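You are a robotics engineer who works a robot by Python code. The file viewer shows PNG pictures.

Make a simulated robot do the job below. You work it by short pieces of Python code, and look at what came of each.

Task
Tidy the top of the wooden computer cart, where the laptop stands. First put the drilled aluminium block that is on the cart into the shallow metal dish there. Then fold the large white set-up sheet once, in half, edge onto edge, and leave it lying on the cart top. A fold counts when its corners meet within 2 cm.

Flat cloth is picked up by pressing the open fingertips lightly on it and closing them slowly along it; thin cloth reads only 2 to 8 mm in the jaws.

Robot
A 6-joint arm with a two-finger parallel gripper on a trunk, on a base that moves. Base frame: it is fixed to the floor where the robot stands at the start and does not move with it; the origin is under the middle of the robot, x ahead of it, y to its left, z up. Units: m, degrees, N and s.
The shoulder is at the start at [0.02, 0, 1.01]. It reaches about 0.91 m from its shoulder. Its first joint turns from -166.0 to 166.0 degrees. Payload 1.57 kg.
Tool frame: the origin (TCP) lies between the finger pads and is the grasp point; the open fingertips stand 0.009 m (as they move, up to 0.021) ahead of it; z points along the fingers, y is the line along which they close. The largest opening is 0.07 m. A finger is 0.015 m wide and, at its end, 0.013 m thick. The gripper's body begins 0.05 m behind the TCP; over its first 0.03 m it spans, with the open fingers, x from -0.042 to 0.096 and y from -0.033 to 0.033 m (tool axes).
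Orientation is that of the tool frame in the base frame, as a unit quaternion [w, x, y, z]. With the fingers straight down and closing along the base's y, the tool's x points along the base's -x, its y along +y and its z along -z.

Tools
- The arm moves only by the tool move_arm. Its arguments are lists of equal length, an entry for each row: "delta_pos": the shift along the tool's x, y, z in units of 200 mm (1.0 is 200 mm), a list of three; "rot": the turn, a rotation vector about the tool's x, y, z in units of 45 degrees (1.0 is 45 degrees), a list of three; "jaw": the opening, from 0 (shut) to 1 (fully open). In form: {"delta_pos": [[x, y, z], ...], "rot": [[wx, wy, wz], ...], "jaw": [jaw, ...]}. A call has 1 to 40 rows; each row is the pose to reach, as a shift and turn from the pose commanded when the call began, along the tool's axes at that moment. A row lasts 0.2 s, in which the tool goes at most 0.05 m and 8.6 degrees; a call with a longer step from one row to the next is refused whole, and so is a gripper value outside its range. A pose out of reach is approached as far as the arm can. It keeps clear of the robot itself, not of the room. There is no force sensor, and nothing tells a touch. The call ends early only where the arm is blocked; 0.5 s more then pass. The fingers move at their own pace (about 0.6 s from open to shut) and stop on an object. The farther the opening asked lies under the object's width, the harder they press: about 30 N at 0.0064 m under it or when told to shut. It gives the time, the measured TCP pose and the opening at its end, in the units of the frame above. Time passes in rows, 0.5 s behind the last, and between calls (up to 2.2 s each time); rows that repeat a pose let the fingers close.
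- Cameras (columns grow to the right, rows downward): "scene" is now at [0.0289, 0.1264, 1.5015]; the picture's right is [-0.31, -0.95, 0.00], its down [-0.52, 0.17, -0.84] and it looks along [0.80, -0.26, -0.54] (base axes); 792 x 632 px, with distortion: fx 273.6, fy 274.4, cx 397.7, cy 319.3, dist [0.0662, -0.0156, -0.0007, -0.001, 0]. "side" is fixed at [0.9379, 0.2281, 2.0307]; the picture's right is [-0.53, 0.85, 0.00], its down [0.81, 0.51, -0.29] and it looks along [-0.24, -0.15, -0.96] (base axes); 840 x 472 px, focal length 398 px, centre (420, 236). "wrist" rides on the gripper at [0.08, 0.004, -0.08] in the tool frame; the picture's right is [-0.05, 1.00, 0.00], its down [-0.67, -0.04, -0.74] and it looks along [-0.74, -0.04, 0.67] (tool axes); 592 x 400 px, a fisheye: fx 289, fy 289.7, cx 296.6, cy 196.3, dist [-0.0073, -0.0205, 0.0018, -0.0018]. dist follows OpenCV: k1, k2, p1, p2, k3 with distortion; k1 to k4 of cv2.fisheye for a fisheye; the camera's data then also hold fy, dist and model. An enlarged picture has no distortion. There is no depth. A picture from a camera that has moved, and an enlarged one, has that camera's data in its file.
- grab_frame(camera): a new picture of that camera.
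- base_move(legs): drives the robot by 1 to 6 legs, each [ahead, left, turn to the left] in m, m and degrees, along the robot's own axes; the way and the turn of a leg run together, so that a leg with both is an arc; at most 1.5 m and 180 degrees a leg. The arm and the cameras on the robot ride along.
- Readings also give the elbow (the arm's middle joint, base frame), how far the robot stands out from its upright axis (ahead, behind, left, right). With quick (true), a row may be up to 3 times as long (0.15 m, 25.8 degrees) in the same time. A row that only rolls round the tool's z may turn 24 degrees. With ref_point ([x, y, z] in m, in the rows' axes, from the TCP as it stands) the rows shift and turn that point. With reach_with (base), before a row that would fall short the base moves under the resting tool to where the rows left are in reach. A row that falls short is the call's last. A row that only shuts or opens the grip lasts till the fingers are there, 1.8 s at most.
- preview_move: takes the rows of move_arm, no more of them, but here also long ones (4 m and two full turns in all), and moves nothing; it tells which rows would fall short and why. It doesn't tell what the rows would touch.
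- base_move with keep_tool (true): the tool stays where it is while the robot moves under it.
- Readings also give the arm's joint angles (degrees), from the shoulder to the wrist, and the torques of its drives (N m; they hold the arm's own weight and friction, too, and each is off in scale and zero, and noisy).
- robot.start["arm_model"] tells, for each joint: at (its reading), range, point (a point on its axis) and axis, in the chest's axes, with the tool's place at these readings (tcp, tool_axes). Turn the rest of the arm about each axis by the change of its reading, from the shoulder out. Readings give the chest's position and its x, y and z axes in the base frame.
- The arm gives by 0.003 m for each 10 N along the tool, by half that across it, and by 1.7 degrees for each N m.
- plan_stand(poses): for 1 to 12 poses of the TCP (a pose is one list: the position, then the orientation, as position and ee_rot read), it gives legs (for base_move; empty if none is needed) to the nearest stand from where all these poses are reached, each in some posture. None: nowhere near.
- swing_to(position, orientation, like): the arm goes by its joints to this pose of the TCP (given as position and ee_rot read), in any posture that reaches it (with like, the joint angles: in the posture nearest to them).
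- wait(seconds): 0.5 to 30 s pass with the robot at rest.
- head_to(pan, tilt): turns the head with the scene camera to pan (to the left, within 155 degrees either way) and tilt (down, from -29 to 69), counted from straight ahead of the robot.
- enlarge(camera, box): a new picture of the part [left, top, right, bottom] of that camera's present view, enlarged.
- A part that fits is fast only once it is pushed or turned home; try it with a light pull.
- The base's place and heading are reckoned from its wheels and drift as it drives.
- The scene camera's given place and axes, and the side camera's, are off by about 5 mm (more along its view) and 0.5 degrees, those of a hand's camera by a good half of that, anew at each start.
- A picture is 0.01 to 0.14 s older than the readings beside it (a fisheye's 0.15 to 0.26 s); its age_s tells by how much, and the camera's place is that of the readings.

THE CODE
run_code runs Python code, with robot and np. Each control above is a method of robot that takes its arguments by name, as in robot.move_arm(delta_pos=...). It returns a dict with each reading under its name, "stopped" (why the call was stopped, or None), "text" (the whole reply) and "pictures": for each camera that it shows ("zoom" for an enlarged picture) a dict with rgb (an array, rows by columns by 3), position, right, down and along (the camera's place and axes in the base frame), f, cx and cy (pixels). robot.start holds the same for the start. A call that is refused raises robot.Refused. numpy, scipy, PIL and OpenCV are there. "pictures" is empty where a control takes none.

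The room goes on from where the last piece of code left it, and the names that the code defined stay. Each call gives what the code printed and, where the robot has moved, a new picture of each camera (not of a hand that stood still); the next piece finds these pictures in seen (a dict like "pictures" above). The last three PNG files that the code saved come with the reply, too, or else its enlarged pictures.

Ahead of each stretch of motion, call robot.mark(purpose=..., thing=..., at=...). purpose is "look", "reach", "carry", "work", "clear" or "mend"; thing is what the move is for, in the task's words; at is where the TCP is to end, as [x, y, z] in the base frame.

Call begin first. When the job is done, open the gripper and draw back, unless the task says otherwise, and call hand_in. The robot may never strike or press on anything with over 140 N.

Request:
begin()

```text
The code runs in /workdir/runs/start0.
clock: 0.0
position: [0.3967, -0.0621, 1.181]
ee_rot: [-0.001, 0.0, 1.0, 0.0]
opening: 0.0694
joint angles: [9.6, -2.6, 0.0, 98.8, 0.0, 83.8, -9.6]
joint torques: [-0.01, -7.76, 0.54, -13.28, -0.07, 0.29, 0.01]
elbow: [0.0397, -0.0045, 1.372]
robot x, y, heading: [-0.0026, 0.0029, 0.1]
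stands out: [0.442, 0.354, 0.319, 0.319]
chest position: [0.0011, 0.0009, 1.0088]
chest axes: [[1.0, 0.0, -0.0008], [0.0, 1.0, -0.0005], [0.0008, 0.0005, 1.0]]
head pan, tilt: [-17.8, 32.9]
at 0 s; pictures: scene, wrist, side
```

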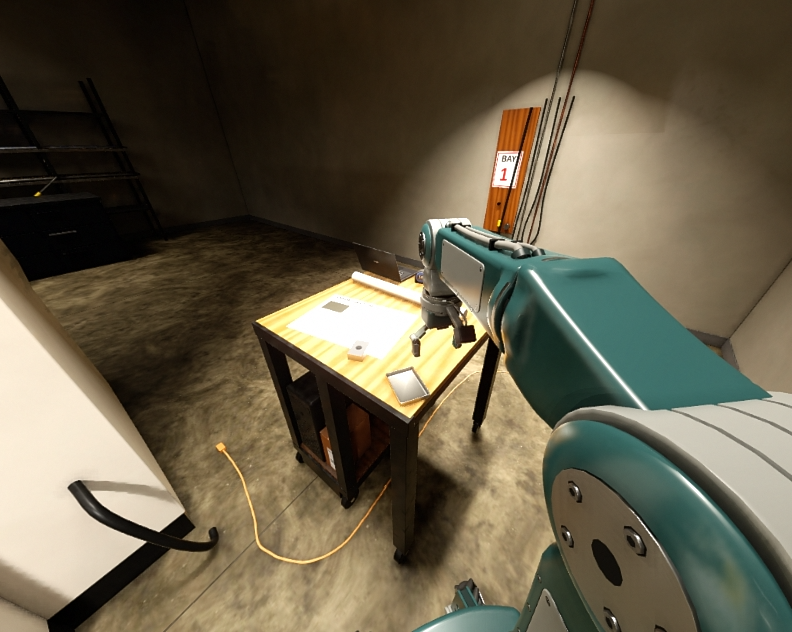

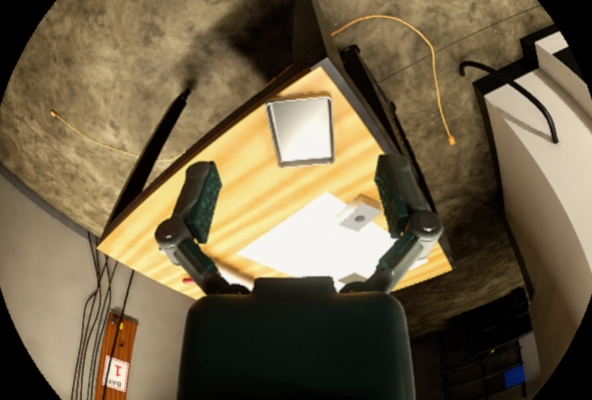

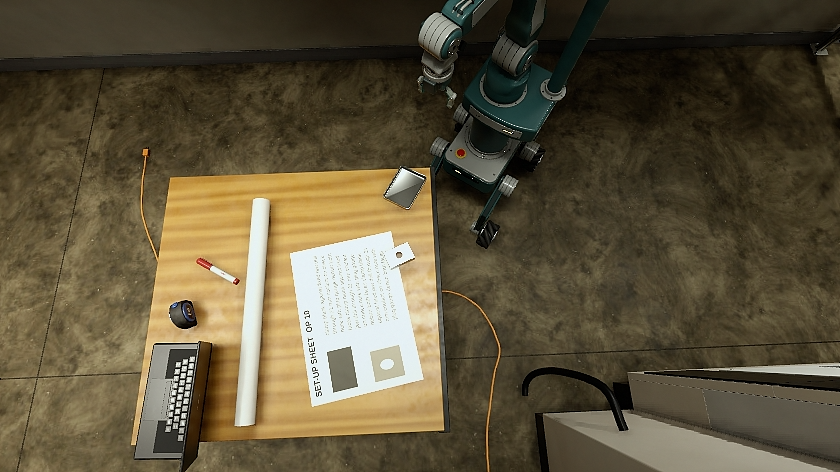

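```python
import json
s=robot.start
for k,v in s.items():
    if k not in('pictures',): print(k, v)
for k,p in s['pictures'].items():
    print(k,{a:b for a,b in p.items() if a!='rgb'})
z1=robot.enlarge(camera='side',box=[270,150,470,430])
z2=robot.enlarge(camera='side',box=[360,150,450,290])
z3=robot.enlarge(camera='scene',box=[270,270,450,420])
for z in (z1,z2,z3): print({a:b for a,b in z['pictures']['zoom'].items() if a!='rgb'}, z['pictures']['zoom']['rgb'].shape)
```

```text
stopped None
text clock: 0.0
position: [0.3967, -0.0621, 1.181]
ee_rot: [-0.001, 0.0, 1.0, 0.0]
opening: 0.0694
joint angles: [9.6, -2.6, 0.0, 98.8, 0.0, 83.8, -9.6]
joint torques: [-0.01, -7.76, 0.54, -13.28, -0.07, 0.29, 0.01]
elbow: [0.0397, -0.0045, 1.372]
robot x, y, heading: [-0.0026, 0.0029, 0.1]
stands out: [0.442, 0.354, 0.319, 0.319]
chest position: [0.0011, 0.0009, 1.0088]
chest axes: [[1.0, 0.0, -0.0008], [0.0, 1.0, -0.0005], [0.0008, 0.0005, 1.0]]
head pan, tilt: [-17.8, 32.9]
clock 0.0
position [0.3967, -0.0621, 1.181]
ee_rot [-0.001, 0.0, 1.0, 0.0]
opening 0.0694
joint angles [9.6, -2.6, 0.0, 98.8, 0.0, 83.8, -9.6]
joint torques [-0.01, -7.76, 0.54, -13.28, -0.07, 0.29, 0.01]
elbow [0.0397, -0.0045, 1.372]
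robot x, y, heading [-0.0026, 0.0029, 0.1]
stands out [0.442, 0.354, 0.319, 0.319]
chest position [0.0011, 0.0009, 1.0088]
chest axes [[1.0, 0.0, -0.0008], [0.0, 1.0, -0.0005], [0.0008, 0.0005, 1.0]]
head pan, tilt [-17.8, 32.9]
arm_model {'at': [9.57, -2.58, 0.0, 98.75, -0.01, 83.83, -9.57], 'range': [[-164.0, 164.0], [-84.0, 118.0], [0.0, 0.0], [2.0, 147.0], [-164.0, 164.0], [-115.0, 115.0], [-172.0, 172.0]], 'point': [[0.0193, -0.0004, -0.1664], [0.0192, -0.0005, 0.0011], [0.0143, 0.0002, 0.1097], [0.0403, -0.0043, 0.3647], [0.1566, -0.024, 0.3902], [0.3952, -0.0642, 0.3642], [0.3952, -0.0641, 0.2942]], 'axis': [[0.0008, 0.0005, -1.0], [0.1663, 0.9861, 0.0007], [0.0, 0.0, 0.0], [0.1663, 0.9861, 0.0007], [0.9804, -0.1653, -0.1068], [0.1663, 0.9861, 0.0006], [0.0008, 0.0004, -1.0]], 'slides': [False, False, False, False, False, False, False], 'tcp': [0.3953, -0.0641, 0.1731], 'tool_axes': [[-1.0, 0.0, -0.0008], [0.0, 1.0, 0.0004], [0.0008, 0.0004, -1.0]]}
scene {'position': array([0.0289, 0.1264, 1.5015]), 'right': array([-3.053e-01, -9.523e-01,  7.000e-04]), 'down': array([-0.5175,  0.1653, -0.8396]), 'along': array([ 0.7994, -0.2567, -0.5433]), 'f': 273.6, 'cx': 397.7, 'cy': 319.3, 'fy': 274.4, 'dist': array([ 0.0662, -0.0156, -0.0007, -0.001 ,  0.    ]), 'model': 'radial', 'age_s': 0.107}
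wrist {'position': array([ 0.3161, -0.0578,  1.2607]), 'right': array([ 0.0538,  0.9986, -0.0015]), 'down': array([ 0.6661, -0.0348,  0.745 ]), 'along': array([ 0.744, -0.041, -0.667]), 'f': 289.0, 'cx': 296.6, 'cy': 196.3, 'fy': 289.7, 'dist': array([-0.0073, -0.0205,  0.0018, -0.0018]), 'model': 'fisheye', 'age_s': 0.208}
side {'position': array([0.9379, 0.2281, 2.0307]), 'right': array([-0.5334,  0.8459,  0.    ]), 'down': array([ 0.8102,  0.5109, -0.2875]), 'along': array([-0.2432, -0.1533, -0.9578]), 'f': 397.7, 'cx': 420.0, 'cy': 236.0, 'age_s': 0.11}
{'position': array([0.9379, 0.2281, 2.0307]), 'right': array([-0.5334,  0.8459,  0.    ]), 'down': array([ 0.8102,  0.5109, -0.2875]), 'along': array([-0.2432, -0.1533, -0.9578]), 'f': 670.4, 'cx': 504.3, 'cy': 145.0, 'age_s': 0.11} (472, 840, 3)
{'position': array([0.9379, 0.2281, 2.0307]), 'right': array([-0.5334,  0.8459,  0.    ]), 'down': array([ 0.8102,  0.5109, -0.2875]), 'along': array([-0.2432, -0.1533, -0.9578]), 'f': 1340.8, 'cx': 470.6, 'cy': 289.9, 'age_s': 0.11} (472, 840, 3)
{'position': array([0.0289, 0.1264, 1.5015]), 'right': array([-3.053e-01, -9.523e-01,  7.000e-04]), 'down': array([-0.5175,  0.1653, -0.8396]), 'along': array([ 0.7994, -0.2567, -0.5433]), 'f': 1165.3, 'cx': 552.7, 'cy': 208.4, 'age_s': 0.107} (632, 792, 3)
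at 0 s; pictures: 002_zoom.png, 003_zoom.png, 004_zoom.png
```

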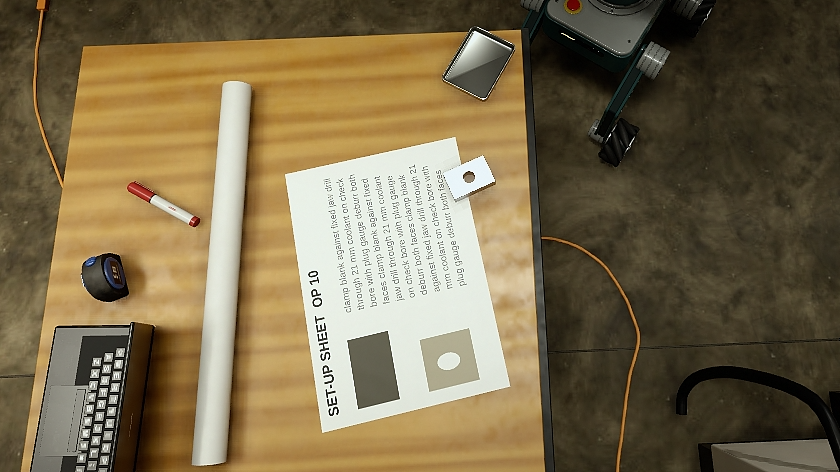

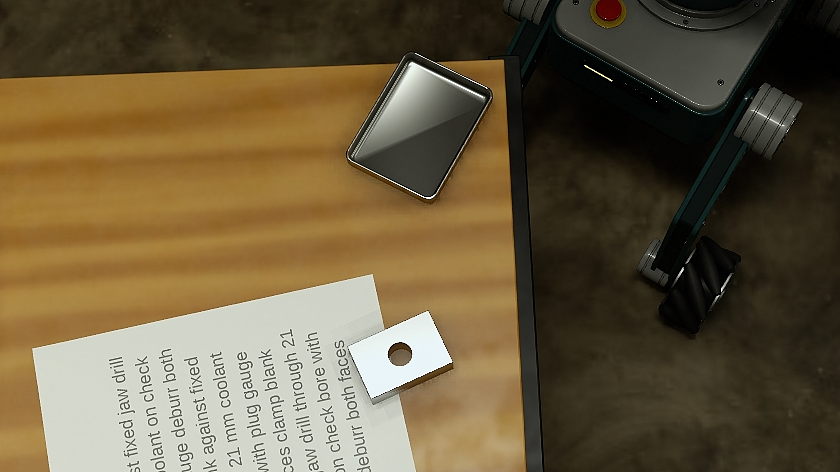

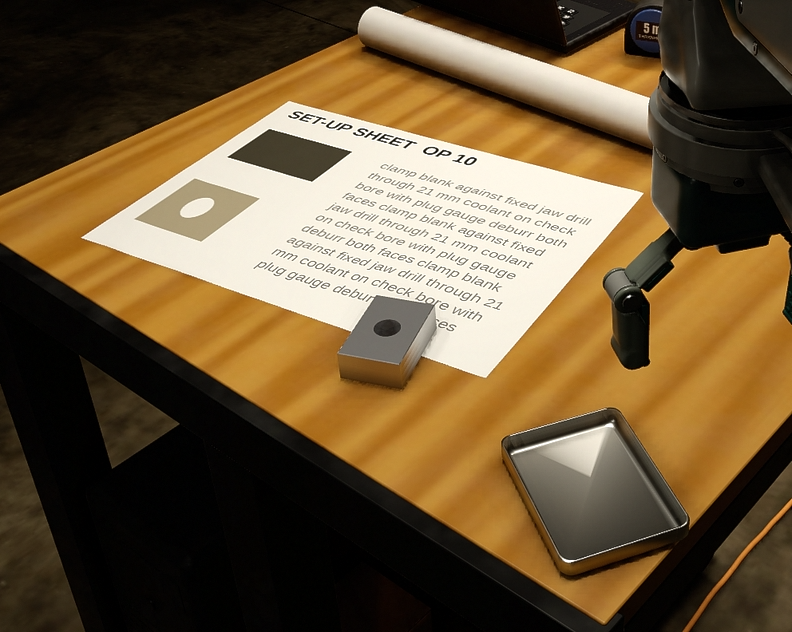

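```python
import cv2
from scipy.spatial.transform import Rotation as R
np.set_printoptions(precision=4,suppress=True,linewidth=160)
def ray(p,uv):
    uv=np.array(uv,float)
    K=np.array([[p['f'],0,p['cx']],[0,p.get('fy',p['f']),p['cy']],[0,0,1]])
    m=p.get('model')
    if m=='fisheye': x,y=cv2.fisheye.undistortPoints(uv.reshape(1,1,2),K,np.array(p['dist'],float))[0,0]
    elif m=='radial': x,y=cv2.undistortPoints(uv.reshape(1,1,2),K,np.array(p['dist'],float))[0,0]
    else: x,y=(uv[0]-p['cx'])/p['f'],(uv[1]-p['cy'])/p.get('fy',p['f'])
    d=x*np.array(p['right'])+y*np.array(p['down'])+np.array(p['along'])
    return np.array(p['position'],float),d/np.linalg.norm(d)
def onz(p,uv,z):
    o,d=ray(p,uv); return o+d*(z-o[2])/d[2]
def tri(*obs):
    A=np.zeros((3,3));b=np.zeros(3);rs=[ray(p,uv) for p,uv in obs]
    for o,d in rs:
        M=np.eye(3)-np.outer(d,d);A+=M;b+=M@o
    X=np.linalg.solve(A,b)
    return X,[float(np.linalg.norm(np.cross(X-o,d))) for o,d in rs]
def proj(p,X):
    X=np.array(X,float)-p['position']
    c=np.array([X@p['right'],X@p['down'],X@p['along']])
    K=np.array([[p['f'],0,p['cx']],[0,p.get('fy',p['f']),p['cy']],[0,0,1]])
    m=p.get('model')
    if m=='fisheye': return cv2.fisheye.projectPoints(c.reshape(1,1,3),np.zeros(3),np.zeros(3),K,np.array(p['dist'],float))[0][0,0]
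    if m=='radial': return cv2.projectPoints(c.reshape(1,1,3),np.zeros(3),np.zeros(3),K,np.array(p['dist'],float))[0][0,0]
    return np.array([p['f']*c[0]/c[2]+p['cx'],p.get('fy',p['f'])*c[1]/c[2]+p['cy']])
Z1,Z2,Z3=[z['pictures']['zoom'] for z in (z1,z2,z3)]
pairs={'sA':((455.5,137.5),(486.5,377.5)),'sB':((285.5,174),(643,193)),'sC':((323,432.5),(288.5,101)),'sD':((510,387),(81,238))}
for k,(a,b) in pairs.items(): print(k,tri((Z1,a),(Z3,b)))
for k,(a,b) in {'sA':((373,274),(486.5,377.5)),'sB':((33,348),(643,193)),'b1':((429,311),(404,364)),'b2':((453,362),(337,354)),'b3':((371,398),(373,295)),'b4':((348,345),(436,302)),'hole':((399.5,354),(387,328)),
 'd1':((412,53),(690,527)),'d2':((493,93),(564,567)),'d3':((431,201),(502,439)),'d4':((346,156),(617,407))}.items(): print(k,tri((Z2,a),(Z3,b)))
z4=robot.enlarge(camera='wrist',box=[240,70,400,250])
z5=robot.enlarge(camera='scene',box=[335,325,385,375])
z6=robot.enlarge(camera='side',box=[375,225,435,285])
```

```text
sA (array([ 0.6874, -0.0315,  0.9107]), [0.0007399728371806763, 0.0007399728371807279])
sB (array([ 0.8985, -0.2428,  0.91  ]), [0.0004636702073427233, 0.0004636702073427739])
sC (array([1.1962, 0.0569, 0.9075]), [0.0018801754990830117, 0.0018801754990829542])
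sD (array([0.9854, 0.2674, 0.9076]), [0.0012194374565917395, 0.0012194374565918178])
sA (array([ 0.6869, -0.0316,  0.9113]), [0.0005095347734691815, 0.0005095347734691553])
sB (array([ 0.8986, -0.2428,  0.91  ]), [0.0004929231266673924, 0.0004929231266676574])
b1 (array([0.6941, 0.0306, 0.9343]), [0.002054484992757554, 0.002054484992757576])
b2 (array([0.7209, 0.074 , 0.9345]), [0.00012604213709978135, 0.00012604213709978688])
b3 (array([0.7836, 0.0341, 0.9359]), [0.0012115869170169315, 0.0012115869170169552])
b4 (array([ 0.7562, -0.0092,  0.9378]), [0.0009874368324305318, 0.0009874368324305164])
hole (array([0.7392, 0.0324, 0.9352]), [0.00017706716343343472, 0.00017706716343351698])
d1 (array([ 0.4944, -0.1152,  0.923 ]), [0.0006683972916147604, 0.0006683972916146136])
d2 (array([ 0.489 , -0.03  ,  0.9228]), [0.0010857967470121318, 0.0010857967470121258])
d3 (array([ 0.6066, -0.022 ,  0.9245]), [7.980885989943026e-05, 7.980885989938751e-05])
d4 (array([ 0.6113, -0.1089,  0.9257]), [0.00047293787093562477, 0.00047293787093571644])
at 0 s; pictures: 005_zoom.png, 006_zoom.png, 007_zoom.png
```

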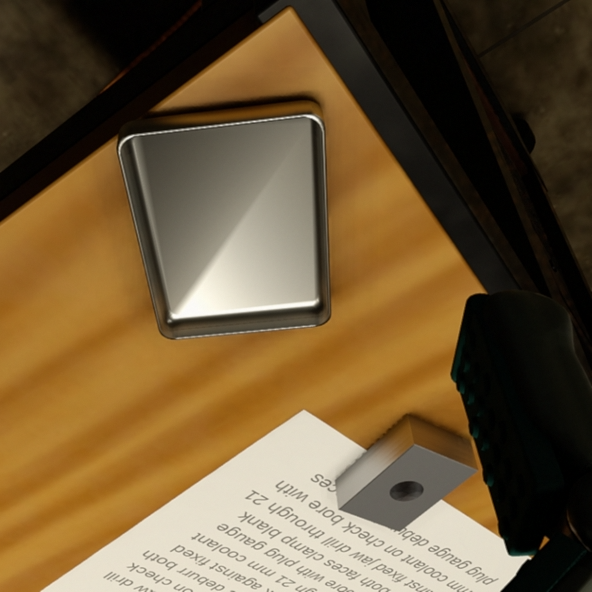

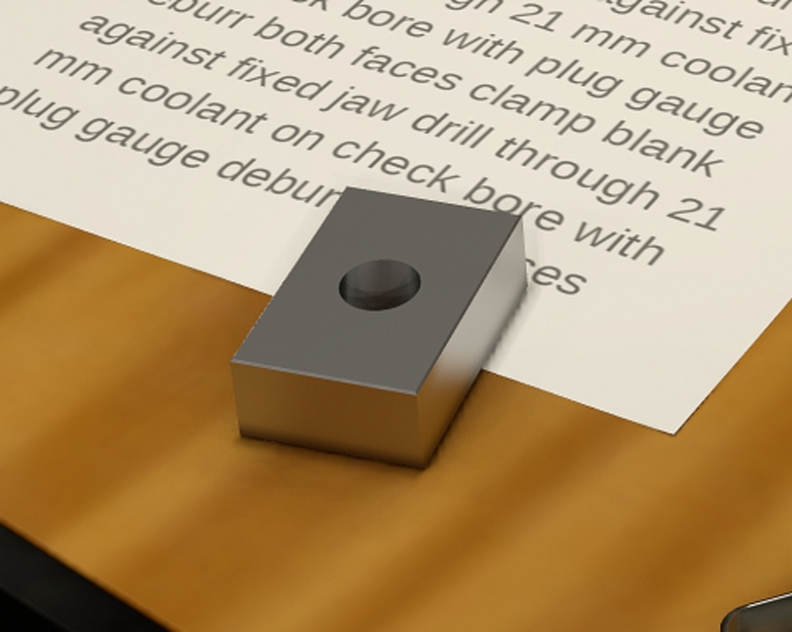

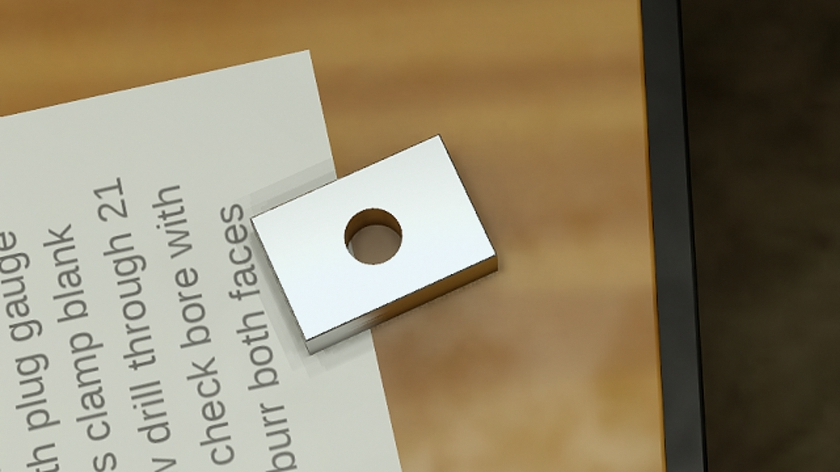

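```python
S=s['pictures']['side'];C=s['pictures']['scene'];W=s['pictures']['wrist']
print('top corners')
for uv in [(170,177),(430,168),(444,431),(131,445),(436,168),(451,431)]: print(uv,onz(S,uv,0.909))
print('roll',[onz(S,uv,0.935) for uv in [(261,200),(245,425)]])
print('cable side',[onz(S,uv,0.0) for uv in [(443,291),(470,300),(490,322),(500,350),(493,390),(488,440),(487,470)]])
print('cable scene',[onz(C,uv,0.0) for uv in [(220,447),(243,480),(255,535),(275,558),(310,561),(350,538),(390,482)]])
print('wheel',onz(S,(487,235),0.05))
print('cart wheels',[onz(C,uv,0.0) for uv in [(401,563),(347,507),(299,462),(475,432)]])
print('machine',[onz(C,uv,0.0) for uv in [(195,528),(50,630)]],[onz(S,uv,0.0) for uv in [(536,414),(541,470)]])
print('handle',tri((S,(526,393)),(C,(213,530))),tri((S,(622,428)),(C,(75,487))))
Z4=z4['pictures']['zoom'];Z5=z5['pictures']['zoom'];Z6=z6['pictures']['zoom']
print('sA',tri((Z4,(304,409)),(Z5,(675,434)),(Z6,(309.5,50))))
print('sA w+scene',tri((Z4,(304,409)),(Z5,(675,434))),'w+side',tri((Z4,(304,409)),(Z6,(309.5,50))))
print('hole',tri((Z4,(406,490)),(Z5,(379.5,285)),(Z6,(373,236))))
for k,o in {'b1':((409,446),(416,393),(440,134)),'b2':((477,468),(231,361),(496,254)),'b4':((337,509),(521,215),(251,217))}.items(): print(k,tri((Z4,o[0]),(Z5,o[1]),(Z6,o[2])))
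print('b3',tri((Z5,(346,187)),(Z6,(305,340))))
z7=robot.enlarge(camera='scene',box=[395,280,495,370])
z8=robot.enlarge(camera='side',box=[400,20,600,260])
z9=robot.enlarge(camera='scene',box=[180,300,520,600])
```

```text
top corners
(170, 177) [ 0.9035 -0.7045  0.909 ]
(430, 168) [ 0.4501 -0.0427  0.909 ]
(444, 431) [1.0623 0.3794 0.909 ]
(131, 445) [ 1.5147 -0.2772  0.909 ]
(436, 168) [ 0.4402 -0.027   0.909 ]
(451, 431) [1.0527 0.3946 0.909 ]
roll [array([ 0.8164, -0.4042,  0.935 ]), array([ 1.3149, -0.055 ,  0.935 ])]
cable side [array([0.6081, 0.1594, 0.    ]), array([0.5741, 0.2994, 0.    ]), array([0.6156, 0.4393, 0.    ]), array([0.707 , 0.5469, 0.    ]), array([0.8859, 0.6076, 0.    ]), array([1.0871, 0.6937, 0.    ]), array([1.1967, 0.7503, 0.    ])]
cable scene [array([1.2635, 0.8025, 0.    ]), array([ 1.0206,  0.6516, -0.    ]), array([0.7457, 0.5642, 0.    ]), array([0.6322, 0.475 , 0.    ]), array([0.5748, 0.3361, 0.    ]), array([0.5985, 0.1651, 0.    ]), array([ 0.7664, -0.0695,  0.    ])]
wheel [0.2444 0.2031 0.05  ]
cart wheels [array([ 0.449 , -0.0248,  0.    ]), array([0.7228, 0.1601, 0.    ]), array([1.0248, 0.3783, 0.    ]), array([ 0.8866, -0.6475,  0.    ])]
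machine [array([ 0.8628,  0.8212, -0.    ]), array([0.6697, 1.224 , 0.    ])] [array([0.8703, 0.8301, 0.    ]), array([1.0662, 0.9573, 0.    ])]
handle (array([0.8159, 0.7383, 0.0214]), [0.0033933691361905756, 0.003393369136190716]) (array([0.7758, 0.9169, 0.5887]), [0.0010253327918991375, 0.0010253327918989803])
sA (array([ 0.6873, -0.029 ,  0.9154]), [0.004565618322196459, 0.004261728850813066, 0.001508815006577245])
sA w+scene (array([ 0.6704, -0.0271,  0.9304]), [0.0034029687890915913, 0.0034029687890915223]) w+side (array([ 0.6886, -0.0274,  0.919 ]), [0.001955420896356161, 0.0019554208963561436])
hole (array([0.739 , 0.034 , 0.9389]), [0.003210417734147206, 0.0030840404663736313, 0.0011764979310867568])
b1 (array([0.6948, 0.0327, 0.9393]), [0.0035182170084389177, 0.003562926434114375, 0.0002630654014576522])
b2 (array([0.721 , 0.0747, 0.938 ]), [0.002641834754356887, 0.0026168573439970325, 0.0009342877523622402])
b4 (array([ 0.7565, -0.0071,  0.9389]), [0.0032332546113326877, 0.0031249728711062637, 0.0010551581860369958])
b3 (array([0.7839, 0.0328, 0.9346]), [0.00010504019319945732, 0.0001050401931994253])
at 0 s; pictures: 008_zoom.png, 009_zoom.png, 010_zoom.png
```

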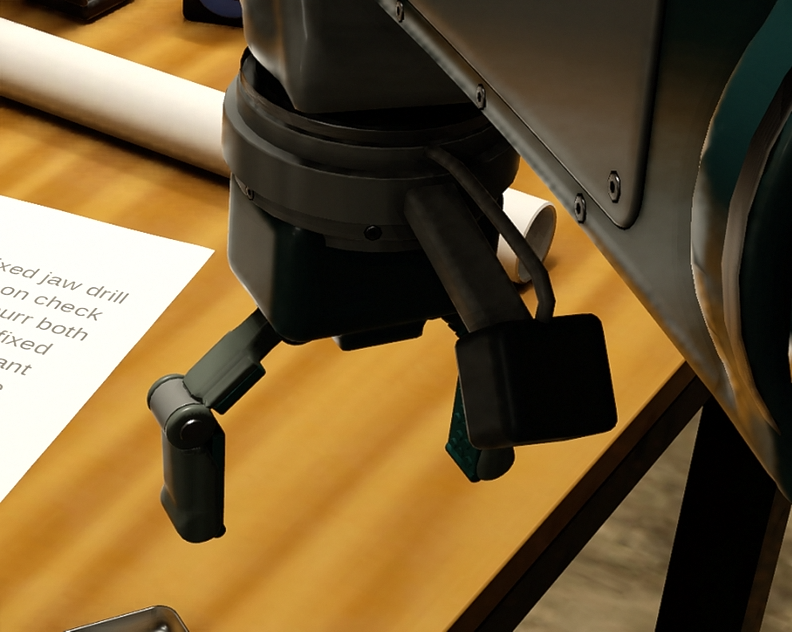

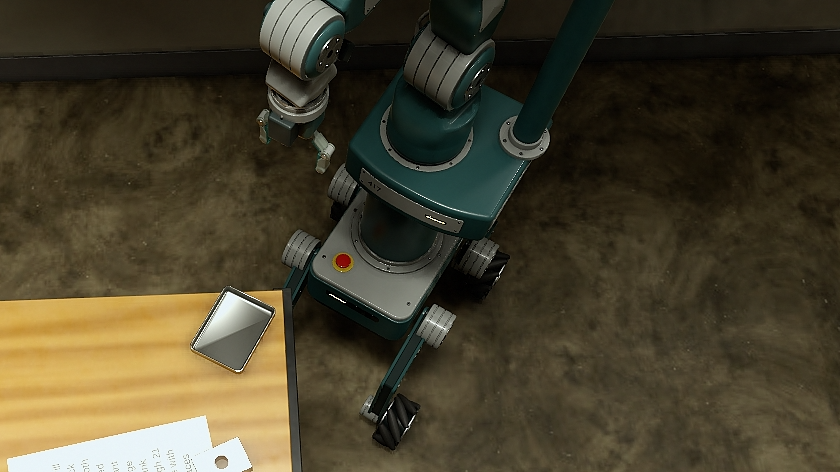

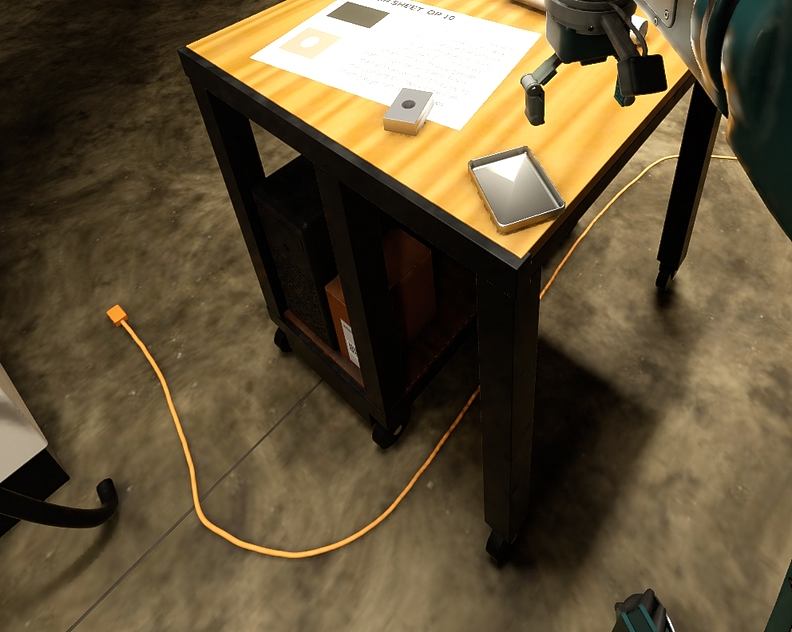

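```python
z10=robot.enlarge(camera='side',box=[420,130,560,260])
z11=robot.enlarge(camera='side',box=[420,270,680,470])
z12=robot.enlarge(camera='scene',box=[320,440,500,630])
for z in (z10,z11,z12): print({a:b for a,b in z['pictures']['zoom'].items() if a in('f','cx','cy')})
from PIL import Image
def bright(z,name,g=0.5):
    im=z['pictures']['zoom']['rgb'] if 'pictures' in z else z['rgb']
    Image.fromarray((255*(im/255.)**g).astype(np.uint8)).save(name)
bright(z10,'a.png');bright(z11,'b.png');bright(z12,'c.png')
def q_of(xax,zax):
    z=np.array(zax,float);z/=np.linalg.norm(z);x=np.array(xax,float);x-=z*(x@z);x/=np.linalg.norm(x);y=np.cross(z,x)
    q=R.from_matrix(np.c_[x,y,z]).as_quat();return [float(q[3]),*map(float,q[:3])]
print(robot.plan_stand(poses=[[1.07,0.14,0.92]+q_of([-0.707,0.707,0],[0,0,-1]),[0.80,-0.13,0.94]+q_of([-0.707,0.707,0],[0,0,-1])])['text'])
```

```text
{'f': 1443.9, 'cx': 165.8, 'cy': 384.9}
{'f': 938.6, 'cx': 113.2, 'cy': -80.2}
{'f': 983.5, 'cx': 352.4, 'cy': -425.2}
legs: [[0.525, 0.3, 0.0], [0.0, 0.0, -15.0]]
at 0 s; pictures: scene, wrist, side, a.png, b.png, c.png
```

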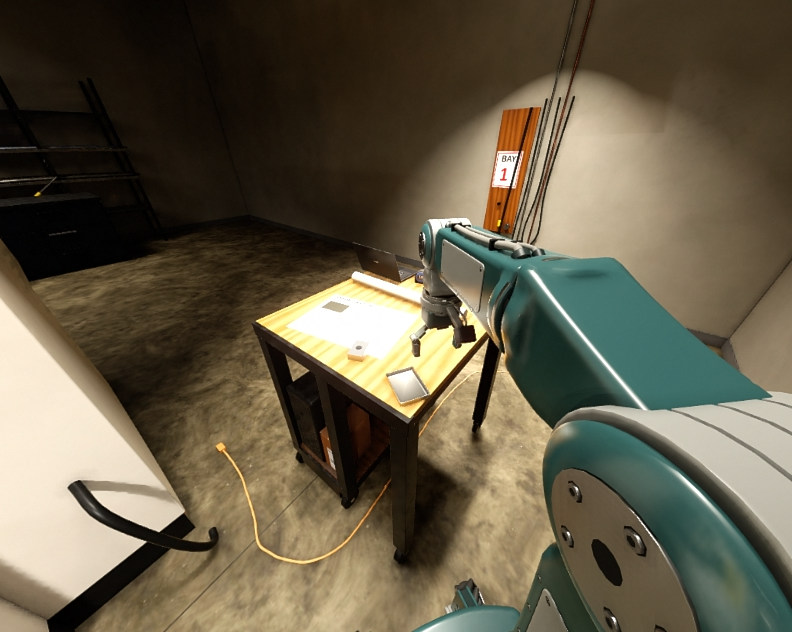

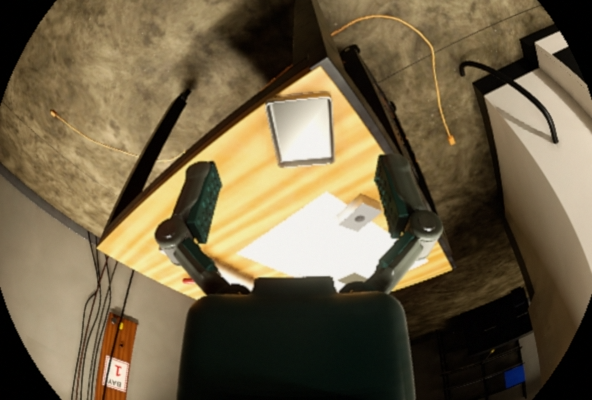

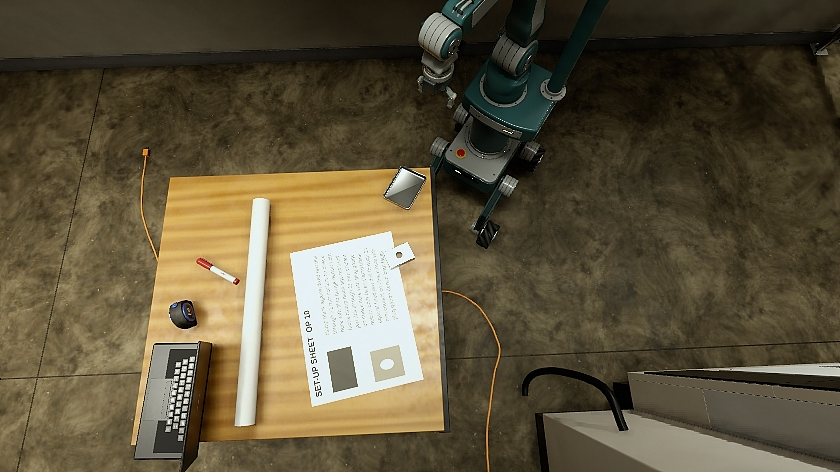

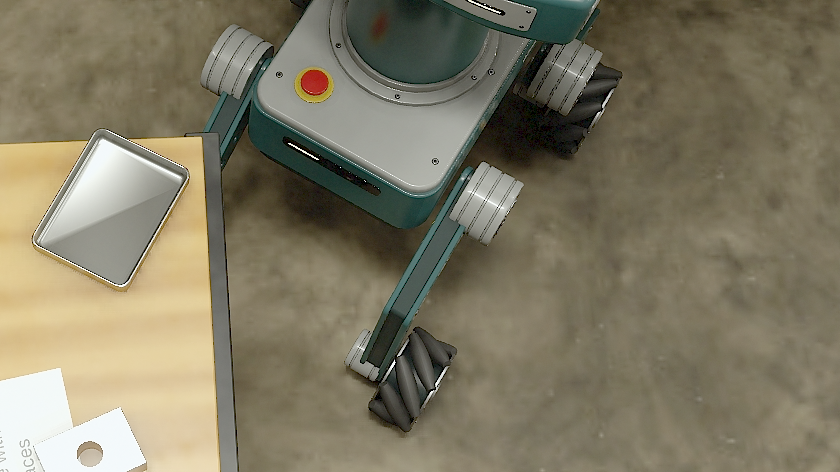

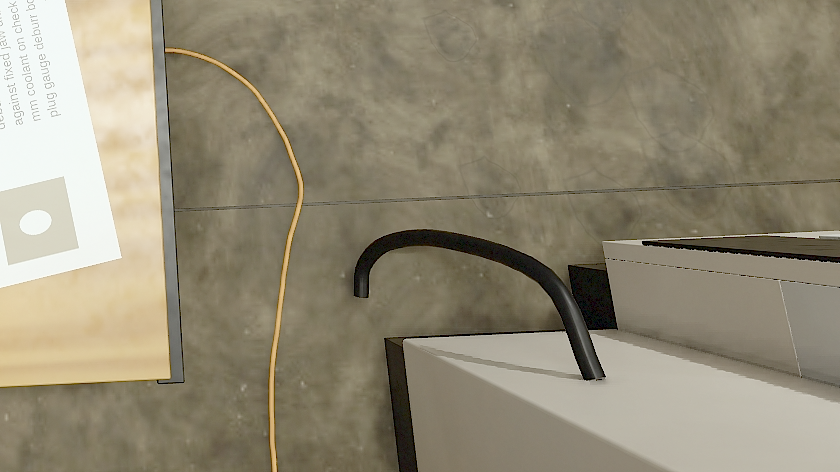

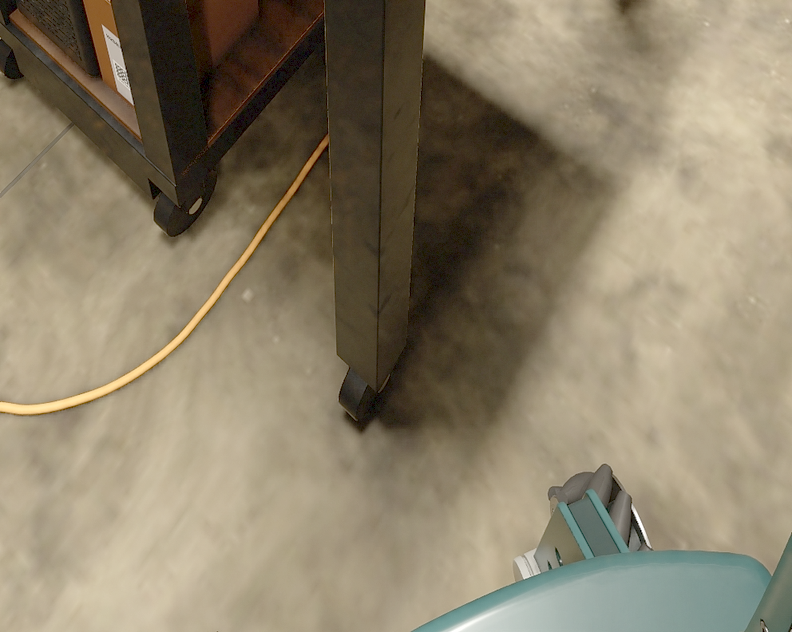

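```python
Z10,Z11,Z12=[z['pictures']['zoom'] for z in (z10,z11,z12)]
for z in (0.2,0.3,0.35,0.4,0.45,0.5): print(z,'knee',onz(Z10,(487,202),z),onz(Z10,(237,61),z),'body',onz(Z10,(435,161),z),onz(Z10,(279,75),z))
for uv in [(412,378),(420,326),(458,348),(408,432),(368,405),(348,362)]: print('wheel',uv,onz(Z10,uv,0.065))
print('rear wheel',onz(Z10,(585,110),0.065))
print('wheel tri',tri((Z10,(420,362)),(Z12,(610,505))))
Z8=z8['pictures']['zoom']
for z in (0.6,0.7,0.75,0.8): print(z,'platform',onz(Z8,(490,222),z),onz(Z8,(350,155),z),'col',onz(Z8,(428,122),z),'mast',onz(Z8,(525,138),z))
P0=np.array([0.4402,-0.027]);e1=np.array([1.0527-0.4402,0.3946+0.027]);e1/=np.linalg.norm(e1);e2=np.array([e1[1],-e1[0]])
al=lambda p:np.array([(np.array(p)[:2]-P0)@e1,(np.array(p)[:2]-P0)@e2])
cab=[onz(C,(390,482),0.004)]+[onz(Z12,uv,0.004) for uv in [(327,140),(270,220),(215,297),(175,343)]]+[onz(Z11,uv,0.004) for uv in [(167,50),(200,56),(240,77),(265,105),(288,145),(301,185),(298,212),(288,250),(280,310),(272,390),(274,470)]]
for c in cab: print(c[:2],al(c))
print('leg bottom',[ (onz(Z12,uv,0.085),al(onz(Z12,uv,0.085))) for uv in [(337,355),(378,391),(407,345)]])
print('caster',al(onz(Z12,(360,420),0.0)),al(onz(Z12,(175,235),0.0)))
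# hose
for uv in [(361,297),(365,262),(390,241),(430,237),(480,248),(530,267),(560,295),(595,378)]:
    o,d=ray(Z11,uv); best=None
    hs=np.array([(213,530),(214,540),(205,547),(180,545),(150,537),(120,523),(95,508),(75,487)],float)
    for i in range(len(hs)-1):
        for t in np.linspace(0,1,20):
            X,e=tri((Z11,uv),(C,hs[i]*(1-t)+hs[i+1]*t))
            if best is None or e[0]<best[1]: best=(X,e[0])
    print('hose',best)
print('machine', onz(Z11,(386,338),0.05),onz(Z11,(569,265),0.1), tri((Z11,(603,241)),(C,(0,545))))
```

```text
0.2 knee [0.015  0.1688 0.2   ] [ 0.0131 -0.2355  0.2   ] body [-0.0008  0.0781  0.2   ] [ 0.0004 -0.1736  0.2   ]
0.3 knee [0.0654 0.172  0.3   ] [ 0.0636 -0.2101  0.3   ] body [0.0504 0.0863 0.3   ] [ 0.0516 -0.1517  0.3   ]
0.35 knee [0.0906 0.1737 0.35  ] [ 0.0889 -0.1975  0.35  ] body [0.0761 0.0904 0.35  ] [ 0.0772 -0.1407  0.35  ]
0.4 knee [0.1158 0.1753 0.4   ] [ 0.1142 -0.1848  0.4   ] body [0.1017 0.0945 0.4   ] [ 0.1028 -0.1297  0.4   ]
0.45 knee [0.141  0.1769 0.45  ] [ 0.1394 -0.1721  0.45  ] body [0.1273 0.0986 0.45  ] [ 0.1284 -0.1188  0.45  ]
0.5 knee [0.1662 0.1785 0.5   ] [ 0.1647 -0.1595  0.5   ] body [0.153  0.1027 0.5   ] [ 0.154  -0.1078  0.5   ]
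wheel (412, 378) [0.2432 0.2045 0.065 ]
wheel (420, 326) [0.1688 0.1757 0.065 ]
wheel (458, 348) [0.1689 0.2381 0.065 ]
wheel (408, 432) [0.3155 0.2388 0.065 ]
wheel (368, 405) [0.3112 0.1714 0.065 ]
wheel (348, 362) [0.2711 0.1154 0.065 ]
rear wheel [-0.2643  0.2173  0.065 ]
wheel tri (array([0.278 , 0.0371, 0.4781]), [0.19003596159386138, 0.1900359615938614])
0.6 platform [-0.0474  0.1634  0.6   ] [-0.0323 -0.1637  0.6   ] col [-0.1939 -0.0631  0.6   ] mast [-0.2693  0.1325  0.6   ]
0.7 platform [0.0214 0.1679 0.7   ] [ 0.0355 -0.1363  0.7   ] col [-0.1147 -0.0428  0.7   ] mast [-0.1849  0.1392  0.7   ]
0.75 platform [0.0559 0.1702 0.75  ] [ 0.0695 -0.1226  0.75  ] col [-0.0752 -0.0326  0.75  ] mast [-0.1427  0.1425  0.75  ]
0.8 platform [0.0903 0.1725 0.8   ] [ 0.1034 -0.1089  0.8   ] col [-0.0356 -0.0224  0.8   ] mast [-0.1005  0.1459  0.8   ]
[ 0.7645 -0.069 ] [0.2433 0.2184]
[ 0.7732 -0.0738] [0.2478 0.2273]
[0.6934 0.0327] [0.2424 0.0944]
[0.6254 0.1235] [ 0.2379 -0.0189]
[0.5911 0.1816] [ 0.2426 -0.0862]
[0.6101 0.1591] [ 0.2455 -0.057 ]
[0.5831 0.2262] [ 0.2613 -0.1275]
[0.5761 0.3219] [ 0.3098 -0.2103]
[0.5991 0.3965] [ 0.371  -0.2588]
[0.6455 0.4784] [ 0.4557 -0.2999]
[0.7019 0.5408] [ 0.5375 -0.3193]
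[0.7521 0.5615] [ 0.5906 -0.3079]
[0.8278 0.5802] [ 0.6636 -0.2804]
[0.9357 0.6221] [ 0.7762 -0.2537]
[1.0711 0.6801] [ 0.9207 -0.2248]
[1.1904 0.7519] [ 1.0596 -0.2162]
leg bottom [(array([ 0.49  , -0.0032,  0.085 ]), array([0.0545, 0.0086])), (array([ 0.4424, -0.0384,  0.085 ]), array([-0.0047,  0.0107])), (array([ 0.4739, -0.0861,  0.085 ]), array([-0.0058,  0.0677]))]
caster [ 0.0106 -0.0031] [0.3347 0.0013]
hose (array([ 0.8229,  0.7702, -0.082 ]), 0.00015562095508626775)
hose (array([0.7672, 0.7162, 0.0353]), 0.00011104804287870078)
hose (array([0.7148, 0.7191, 0.1204]), 0.0008166821080232853)
hose (array([0.6851, 0.7437, 0.245 ]), 0.0004150576877354516)
hose (array([0.6756, 0.7825, 0.3798]), 0.0007772919434576875)
hose (array([0.6806, 0.8149, 0.5133]), 0.0002753004983436415)
hose (array([0.7014, 0.8474, 0.5662]), 3.508855294221926e-05)
hose (array([0.7788, 0.924 , 0.585 ]), 0.0021876569547046075)
machine [0.87   0.8121 0.05  ] [0.5671 1.0366 0.1   ] (array([0.5981, 0.8678, 0.6805]), [0.04942153931333684, 0.04942153931333663])
at 0 s; pictures: none, as the robot has not moved
```

```python
cabp=np.array([c[:2] for c in cab]); cabp=cabp[[1,0,2,3,5,4,6,7,8,9,10,11,12,13,14,15]]
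cabp=np.vstack([P0+0.245*e1+0.6*e2,cabp])
cabd=np.vstack([np.linspace(cabp[i],cabp[i+1],12) for i in range(len(cabp)-1)])
def rect(a0,a1,l0,l1,n=8):
    pts=[(a,l) for a in np.linspace(a0,a1,n) for l in (l0,l1)]+[(a,l) for l in np.linspace(l0,l1,n) for a in (a0,a1)]
    return np.array([P0+a*e1+l*e2 for a,l in pts])
legs=np.vstack([rect(-0.006,0.06,0.0,0.07),rect(0.31,0.745,0,0.5,25),rect(-0.006,0.06,0.75,0.82)])
top=rect(0,0.745,0,0.82,60)
hose=np.array([[0.82,0.74],[0.767,0.716],[0.715,0.719],[0.685,0.744],[0.676,0.78],[0.68,0.815],[0.7,0.85],[0.87,0.812],[0.6,0.95],[0.5,1.05]])
def drect(P,c,h): 
    d=np.abs(P-c)-h; return (np.linalg.norm(np.maximum(d,0),axis=1)+np.minimum(d.max(1),0)).min()
def clear(x,y,hd):
    c,s_=np.cos(np.radians(hd)),np.sin(np.radians(hd));M=np.array([[c,-s_],[s_,c]])
    loc=lambda P:(P-[x,y])@M
    Cb,L,T,H=loc(cabd),loc(legs),loc(top),loc(hose)
    wh=[np.array([sx*0.254,sy*0.212]) for sx in(1,-1) for sy in (1,-1)]
    dc=min(drect(Cb,w,np.array([0.06,0.035])) for w in wh)
    def dall(P): return min(min(np.linalg.norm(P-w,axis=1).min()-0.1 for w in wh),drect(P,np.zeros(2),np.array([0.19,0.22])),min(drect(P,np.array([0,sy*0.16]),np.array([0.29,0.05])) for sy in(1,-1)))
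    dt=drect(T,np.zeros(2),np.array([0.16,0.2]))
    # wheels must be on the start side of the lead
    from matplotlib.path import Path
    return dc,dall(L),dt,dall(H)
poly=np.vstack([cabp,P0+1.1*e1+0.6*e2]).astype(np.float32)
def inside(x,y,hd):
    c,s_=np.cos(np.radians(hd)),np.sin(np.radians(hd));M=np.array([[c,-s_],[s_,c]])
    return any(cv2.pointPolygonTest(poly,tuple(map(float,np.array([x,y])+M@np.array([sx*0.254,sy*0.212]))),False)>0 for sx in(1,-1) for sy in (1,-1))
def clear(x,y,hd):
    c,s_=np.cos(np.radians(hd)),np.sin(np.radians(hd));M=np.array([[c,-s_],[s_,c]])
    loc=lambda P:(P-[x,y])@M
    Cb,L,T,H=loc(cabd),loc(legs),loc(top),loc(hose)
    wh=[np.array([sx*0.254,sy*0.212]) for sx in(1,-1) for sy in (1,-1)]
    dc=min(drect(Cb,w,np.array([0.06,0.035])) for w in wh)
    def dall(P): return min(min(np.linalg.norm(P-w,axis=1).min()-0.1 for w in wh),drect(P,np.zeros(2),np.array([0.19,0.22])),min(drect(P,np.array([0,sy*0.16]),np.array([0.29,0.05])) for sy in(1,-1)))
    dt=drect(T,np.zeros(2),np.array([0.16,0.2]))
    return np.array([dc,dall(L),dt,dall(H)])
G=np.array([1.08,0.152])
res=[]
for hd in range(-120,121,5):
    best=None
    for x in np.arange(0.2,0.56,0.01):
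        for y in np.arange(0.0,0.6,0.01):
            sh=np.array([x,y])+0.02*np.array([np.cos(np.radians(hd)),np.sin(np.radians(hd))]);d=np.linalg.norm(G-sh)
            if d>0.82 or (best and d>=best[0]): continue
            if inside(x,y,hd): continue
            cl=clear(x,y,hd)
            if cl[0]>0.02 and cl[1]>0.03 and cl[2]>0.04 and cl[3]>0.05: best=(d,x,y,hd,cl)
    if best: print(np.round(best[:4],3),best[4])
```

```text
[   0.814    0.33     0.46  -120.   ] [0.0209 0.0631 0.2143 0.063 ]
[   0.796    0.34     0.44  -115.   ] [0.022  0.0304 0.1881 0.0577]
[   0.803    0.33     0.44  -110.   ] [0.0525 0.0306 0.1915 0.05  ]
[   0.806    0.32     0.43  -100.   ] [0.0581 0.0361 0.1903 0.0507]
[  0.789   0.33    0.41  -95.   ] [0.0291 0.0347 0.1718 0.0571]
[  0.791   0.32    0.39  -90.   ] [0.0213 0.0358 0.1665 0.0828]
[  0.803   0.3     0.37  -85.   ] [0.0248 0.0357 0.1687 0.1211]
[  0.804   0.29    0.34  -80.   ] [0.022  0.031  0.1589 0.1584]
[  0.818   0.27    0.32  -75.   ] [0.0274 0.0327 0.1647 0.2025]
[  0.817   0.31    0.48  -20.   ] [0.0258 0.0874 0.2451 0.0576]
[  0.802   0.31    0.44  -15.   ] [0.0223 0.0628 0.207  0.0748]
[  0.796   0.3     0.39  -10.   ] [0.0228 0.0322 0.1683 0.1083]
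[ 0.809  0.28   0.37  -5.   ] [0.0204 0.032  0.1618 0.1281]
[ 0.819  0.33   0.49  55.   ] [0.0209 0.101  0.2451 0.0569]
[ 0.808  0.33   0.46  60.   ] [0.0209 0.0631 0.2143 0.063 ]
[ 0.793  0.34   0.44  65.   ] [0.022  0.0304 0.1881 0.0577]
[ 0.804  0.33   0.44  70.   ] [0.0525 0.0306 0.1915 0.05  ]
[ 0.813  0.32   0.43  80.   ] [0.0581 0.0361 0.1903 0.0507]
[ 0.798  0.33   0.41  85.   ] [0.0291 0.0347 0.1718 0.0571]
[ 0.803  0.32   0.39  90.   ] [0.0213 0.0358 0.1665 0.0828]
[ 0.817  0.3    0.37  95.   ] [0.0248 0.0357 0.1687 0.1211]
at 0 s; pictures: none, as the robot has not moved
```

```python
qd=q_of([-0.707,0.707,0],[0,0,-1])
def ps(pts,q=qd):
    r=robot.plan_stand(poses=[list(map(float,p))+q for p in pts]); L=r.get('legs')
    if L:
        x,y,hd=-0.0026,0.0029,0.1
        x+=L[0][0];y+=L[0][1];hd+=sum(l[2] for l in L)
        print(pts,L,'clear',clear(x,y,hd),'inside',inside(x,y,hd),'al',al([x,y]),'d',[round(float(np.hypot(p[0]-x,p[1]-y)),3) for p in pts])
    else: print(pts,r['text'])
ps([[1.07,0.14,0.92]])
ps([[1.08,0.152,0.92]])
ps([[0.739,0.033,0.93]])
ps([[0.739,0.033,0.93],[0.55,-0.069,0.93]])
ps([[0.8,-0.13,0.92]])
ps([[0.8985,-0.2428,0.92]])
ps([[1.03,-0.08,0.92]])
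ps([[1.03,-0.08,0.92],[0.836,0.118,0.93]])
ps([[0.985,0.267,0.92]])
ps([[1.19,0.057,0.92]])
ps([[1.07,0.14,0.92],[0.8985,-0.2428,0.92],[0.687,-0.03,0.92]])
ps([[1.07,0.14,0.92],[0.8985,-0.2428,0.92],[0.739,0.033,0.93],[0.55,-0.069,0.93]])
```

```text
[[1.07, 0.14, 0.92]] [[0.525, 0.3, 0.0], [0.0, 0.0, -15.0]] clear [-0.0326 -0.0488 -0.015   0.1791] inside True al [ 0.2548 -0.2251] d [0.571]
[[1.08, 0.152, 0.92]] [[0.525, 0.3, 0.0], [0.0, 0.0, -15.0]] clear [-0.0326 -0.0488 -0.015   0.1791] inside True al [ 0.2548 -0.2251] d [0.578]
[[0.739, 0.033, 0.93]] [[0.15, 0.0, 0.0]] clear [0.1201 0.0411 0.1327 0.4935] inside False al [-0.2242 -0.1906] d [0.592]
[[0.739, 0.033, 0.93], [0.55, -0.069, 0.93]] [[0.15, 0.0, 0.0]] clear [0.1201 0.0411 0.1327 0.4935] inside False al [-0.2242 -0.1906] d [0.592, 0.409]
[[0.8, -0.13, 0.92]] [[0.225, 0.0, 0.0]] clear [0.0453 0.0186 0.0577 0.4575] inside False al [-0.1625 -0.1481] d [0.593]
[[0.8985, -0.2428, 0.92]] [[0.375, -0.375, 0.0]] clear [0.0962 0.0457 0.0079 0.7831] inside False al [-0.2515  0.2458] d [0.542]
[[1.03, -0.08, 0.92]] [[0.525, 0.3, 0.0], [0.0, 0.0, -15.0]] clear [-0.0326 -0.0488 -0.015   0.1791] inside True al [ 0.2548 -0.2251] d [0.636]
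[[1.03, -0.08, 0.92], [0.836, 0.118, 0.93]] [[0.525, 0.3, 0.0], [0.0, 0.0, -15.0]] clear [-0.0326 -0.0488 -0.015   0.1791] inside True al [ 0.2548 -0.2251] d [0.636, 0.364]
[[0.985, 0.267, 0.92]] [[0.45, 0.3, 0.0], [0.0, 0.0, -15.0]] clear [-0.0145  0.0125  0.0172  0.1742] inside True al [ 0.193  -0.2677] d [0.539]
[[1.19, 0.057, 0.92]] legs: None
[[1.07, 0.14, 0.92], [0.8985, -0.2428, 0.92], [0.687, -0.03, 0.92]] [[0.525, 0.3, 0.0], [0.0, 0.0, -15.0]] clear [-0.0326 -0.0488 -0.015   0.1791] inside True al [ 0.2548 -0.2251] d [0.571, 0.663, 0.371]
[[1.07, 0.14, 0.92], [0.8985, -0.2428, 0.92], [0.739, 0.033, 0.93], [0.55, -0.069, 0.93]] [[0.525, 0.3, 0.0], [0.0, 0.0, -15.0]] clear [-0.0326 -0.0488 -0.015   0.1791] inside True al [ 0.2548 -0.2251] d [0.571, 0.663, 0.346, 0.373]
at 0 s; pictures: scene, wrist, side
```

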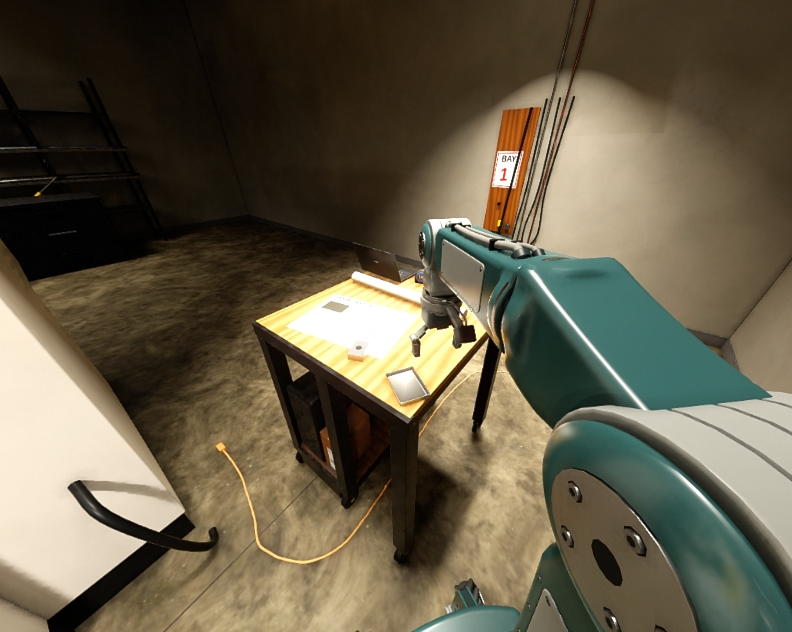

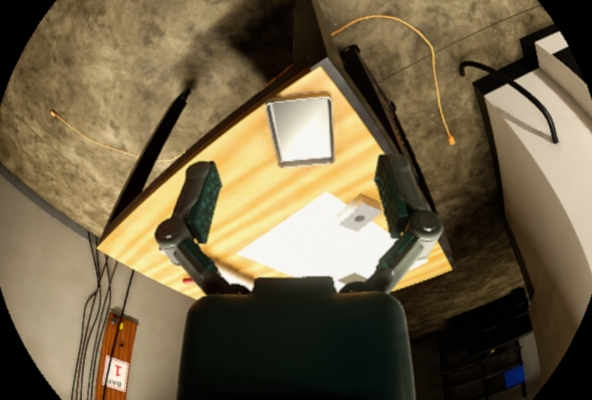

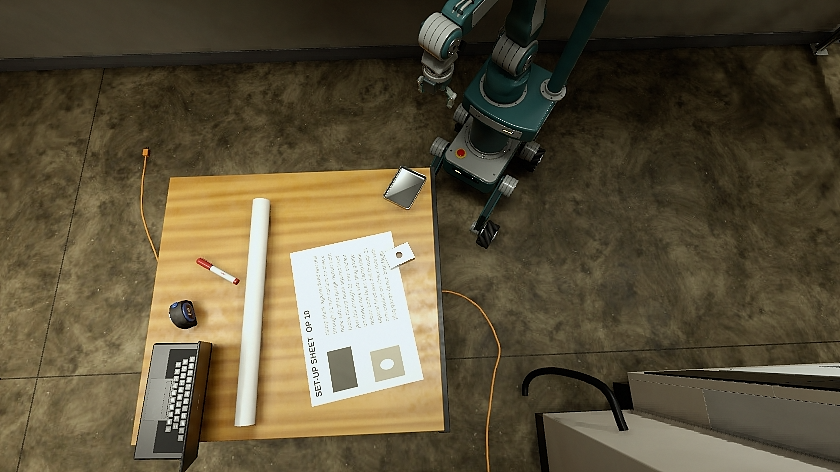

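```python
Bc=np.array([0.8985,-0.2428]);res=[]
for hd in range(-50,11,5):
    best=None
    for x in np.arange(0.36,0.6,0.01):
        for y in np.arange(0.2,0.45,0.01):
            sh=np.array([x,y])+0.02*np.array([np.cos(np.radians(hd)),np.sin(np.radians(hd))]);d=np.linalg.norm(G-sh);dB=np.linalg.norm(Bc-sh)
            if d>0.68 or (best and dB>=best[0]): continue
            cl=clear(x,y,hd)
            if cl[1]>0.02 and cl[2]>0.03 and cl[3]>0.05: best=(dB,d,x,y,hd,cl)
    if best: print(np.round(best[:5],3),best[5])
```

```text
[  0.757   0.602   0.53    0.44  -45.   ] [0.0177 0.0227 0.1402 0.076 ]
[  0.745   0.601   0.52    0.42  -40.   ] [0.0082 0.0241 0.1155 0.117 ]
[  0.738   0.611   0.5     0.4   -35.   ] [0.0063 0.0217 0.0981 0.1646]
[  0.696   0.593   0.5     0.35  -30.   ] [0.0039 0.0208 0.0462 0.2071]
[  0.692   0.606   0.48    0.33  -25.   ] [0.0026 0.0213 0.0326 0.203 ]
[  0.711   0.635   0.45    0.33  -20.   ] [-0.0022  0.0229  0.0422  0.1737]
[  0.708   0.649   0.43    0.31  -15.   ] [-0.0041  0.0239  0.0322  0.1695]
[  0.721   0.676   0.4     0.3   -10.   ] [-0.0208  0.0247  0.0374  0.1559]
at 0 s; pictures: none, as the robot has not moved
```

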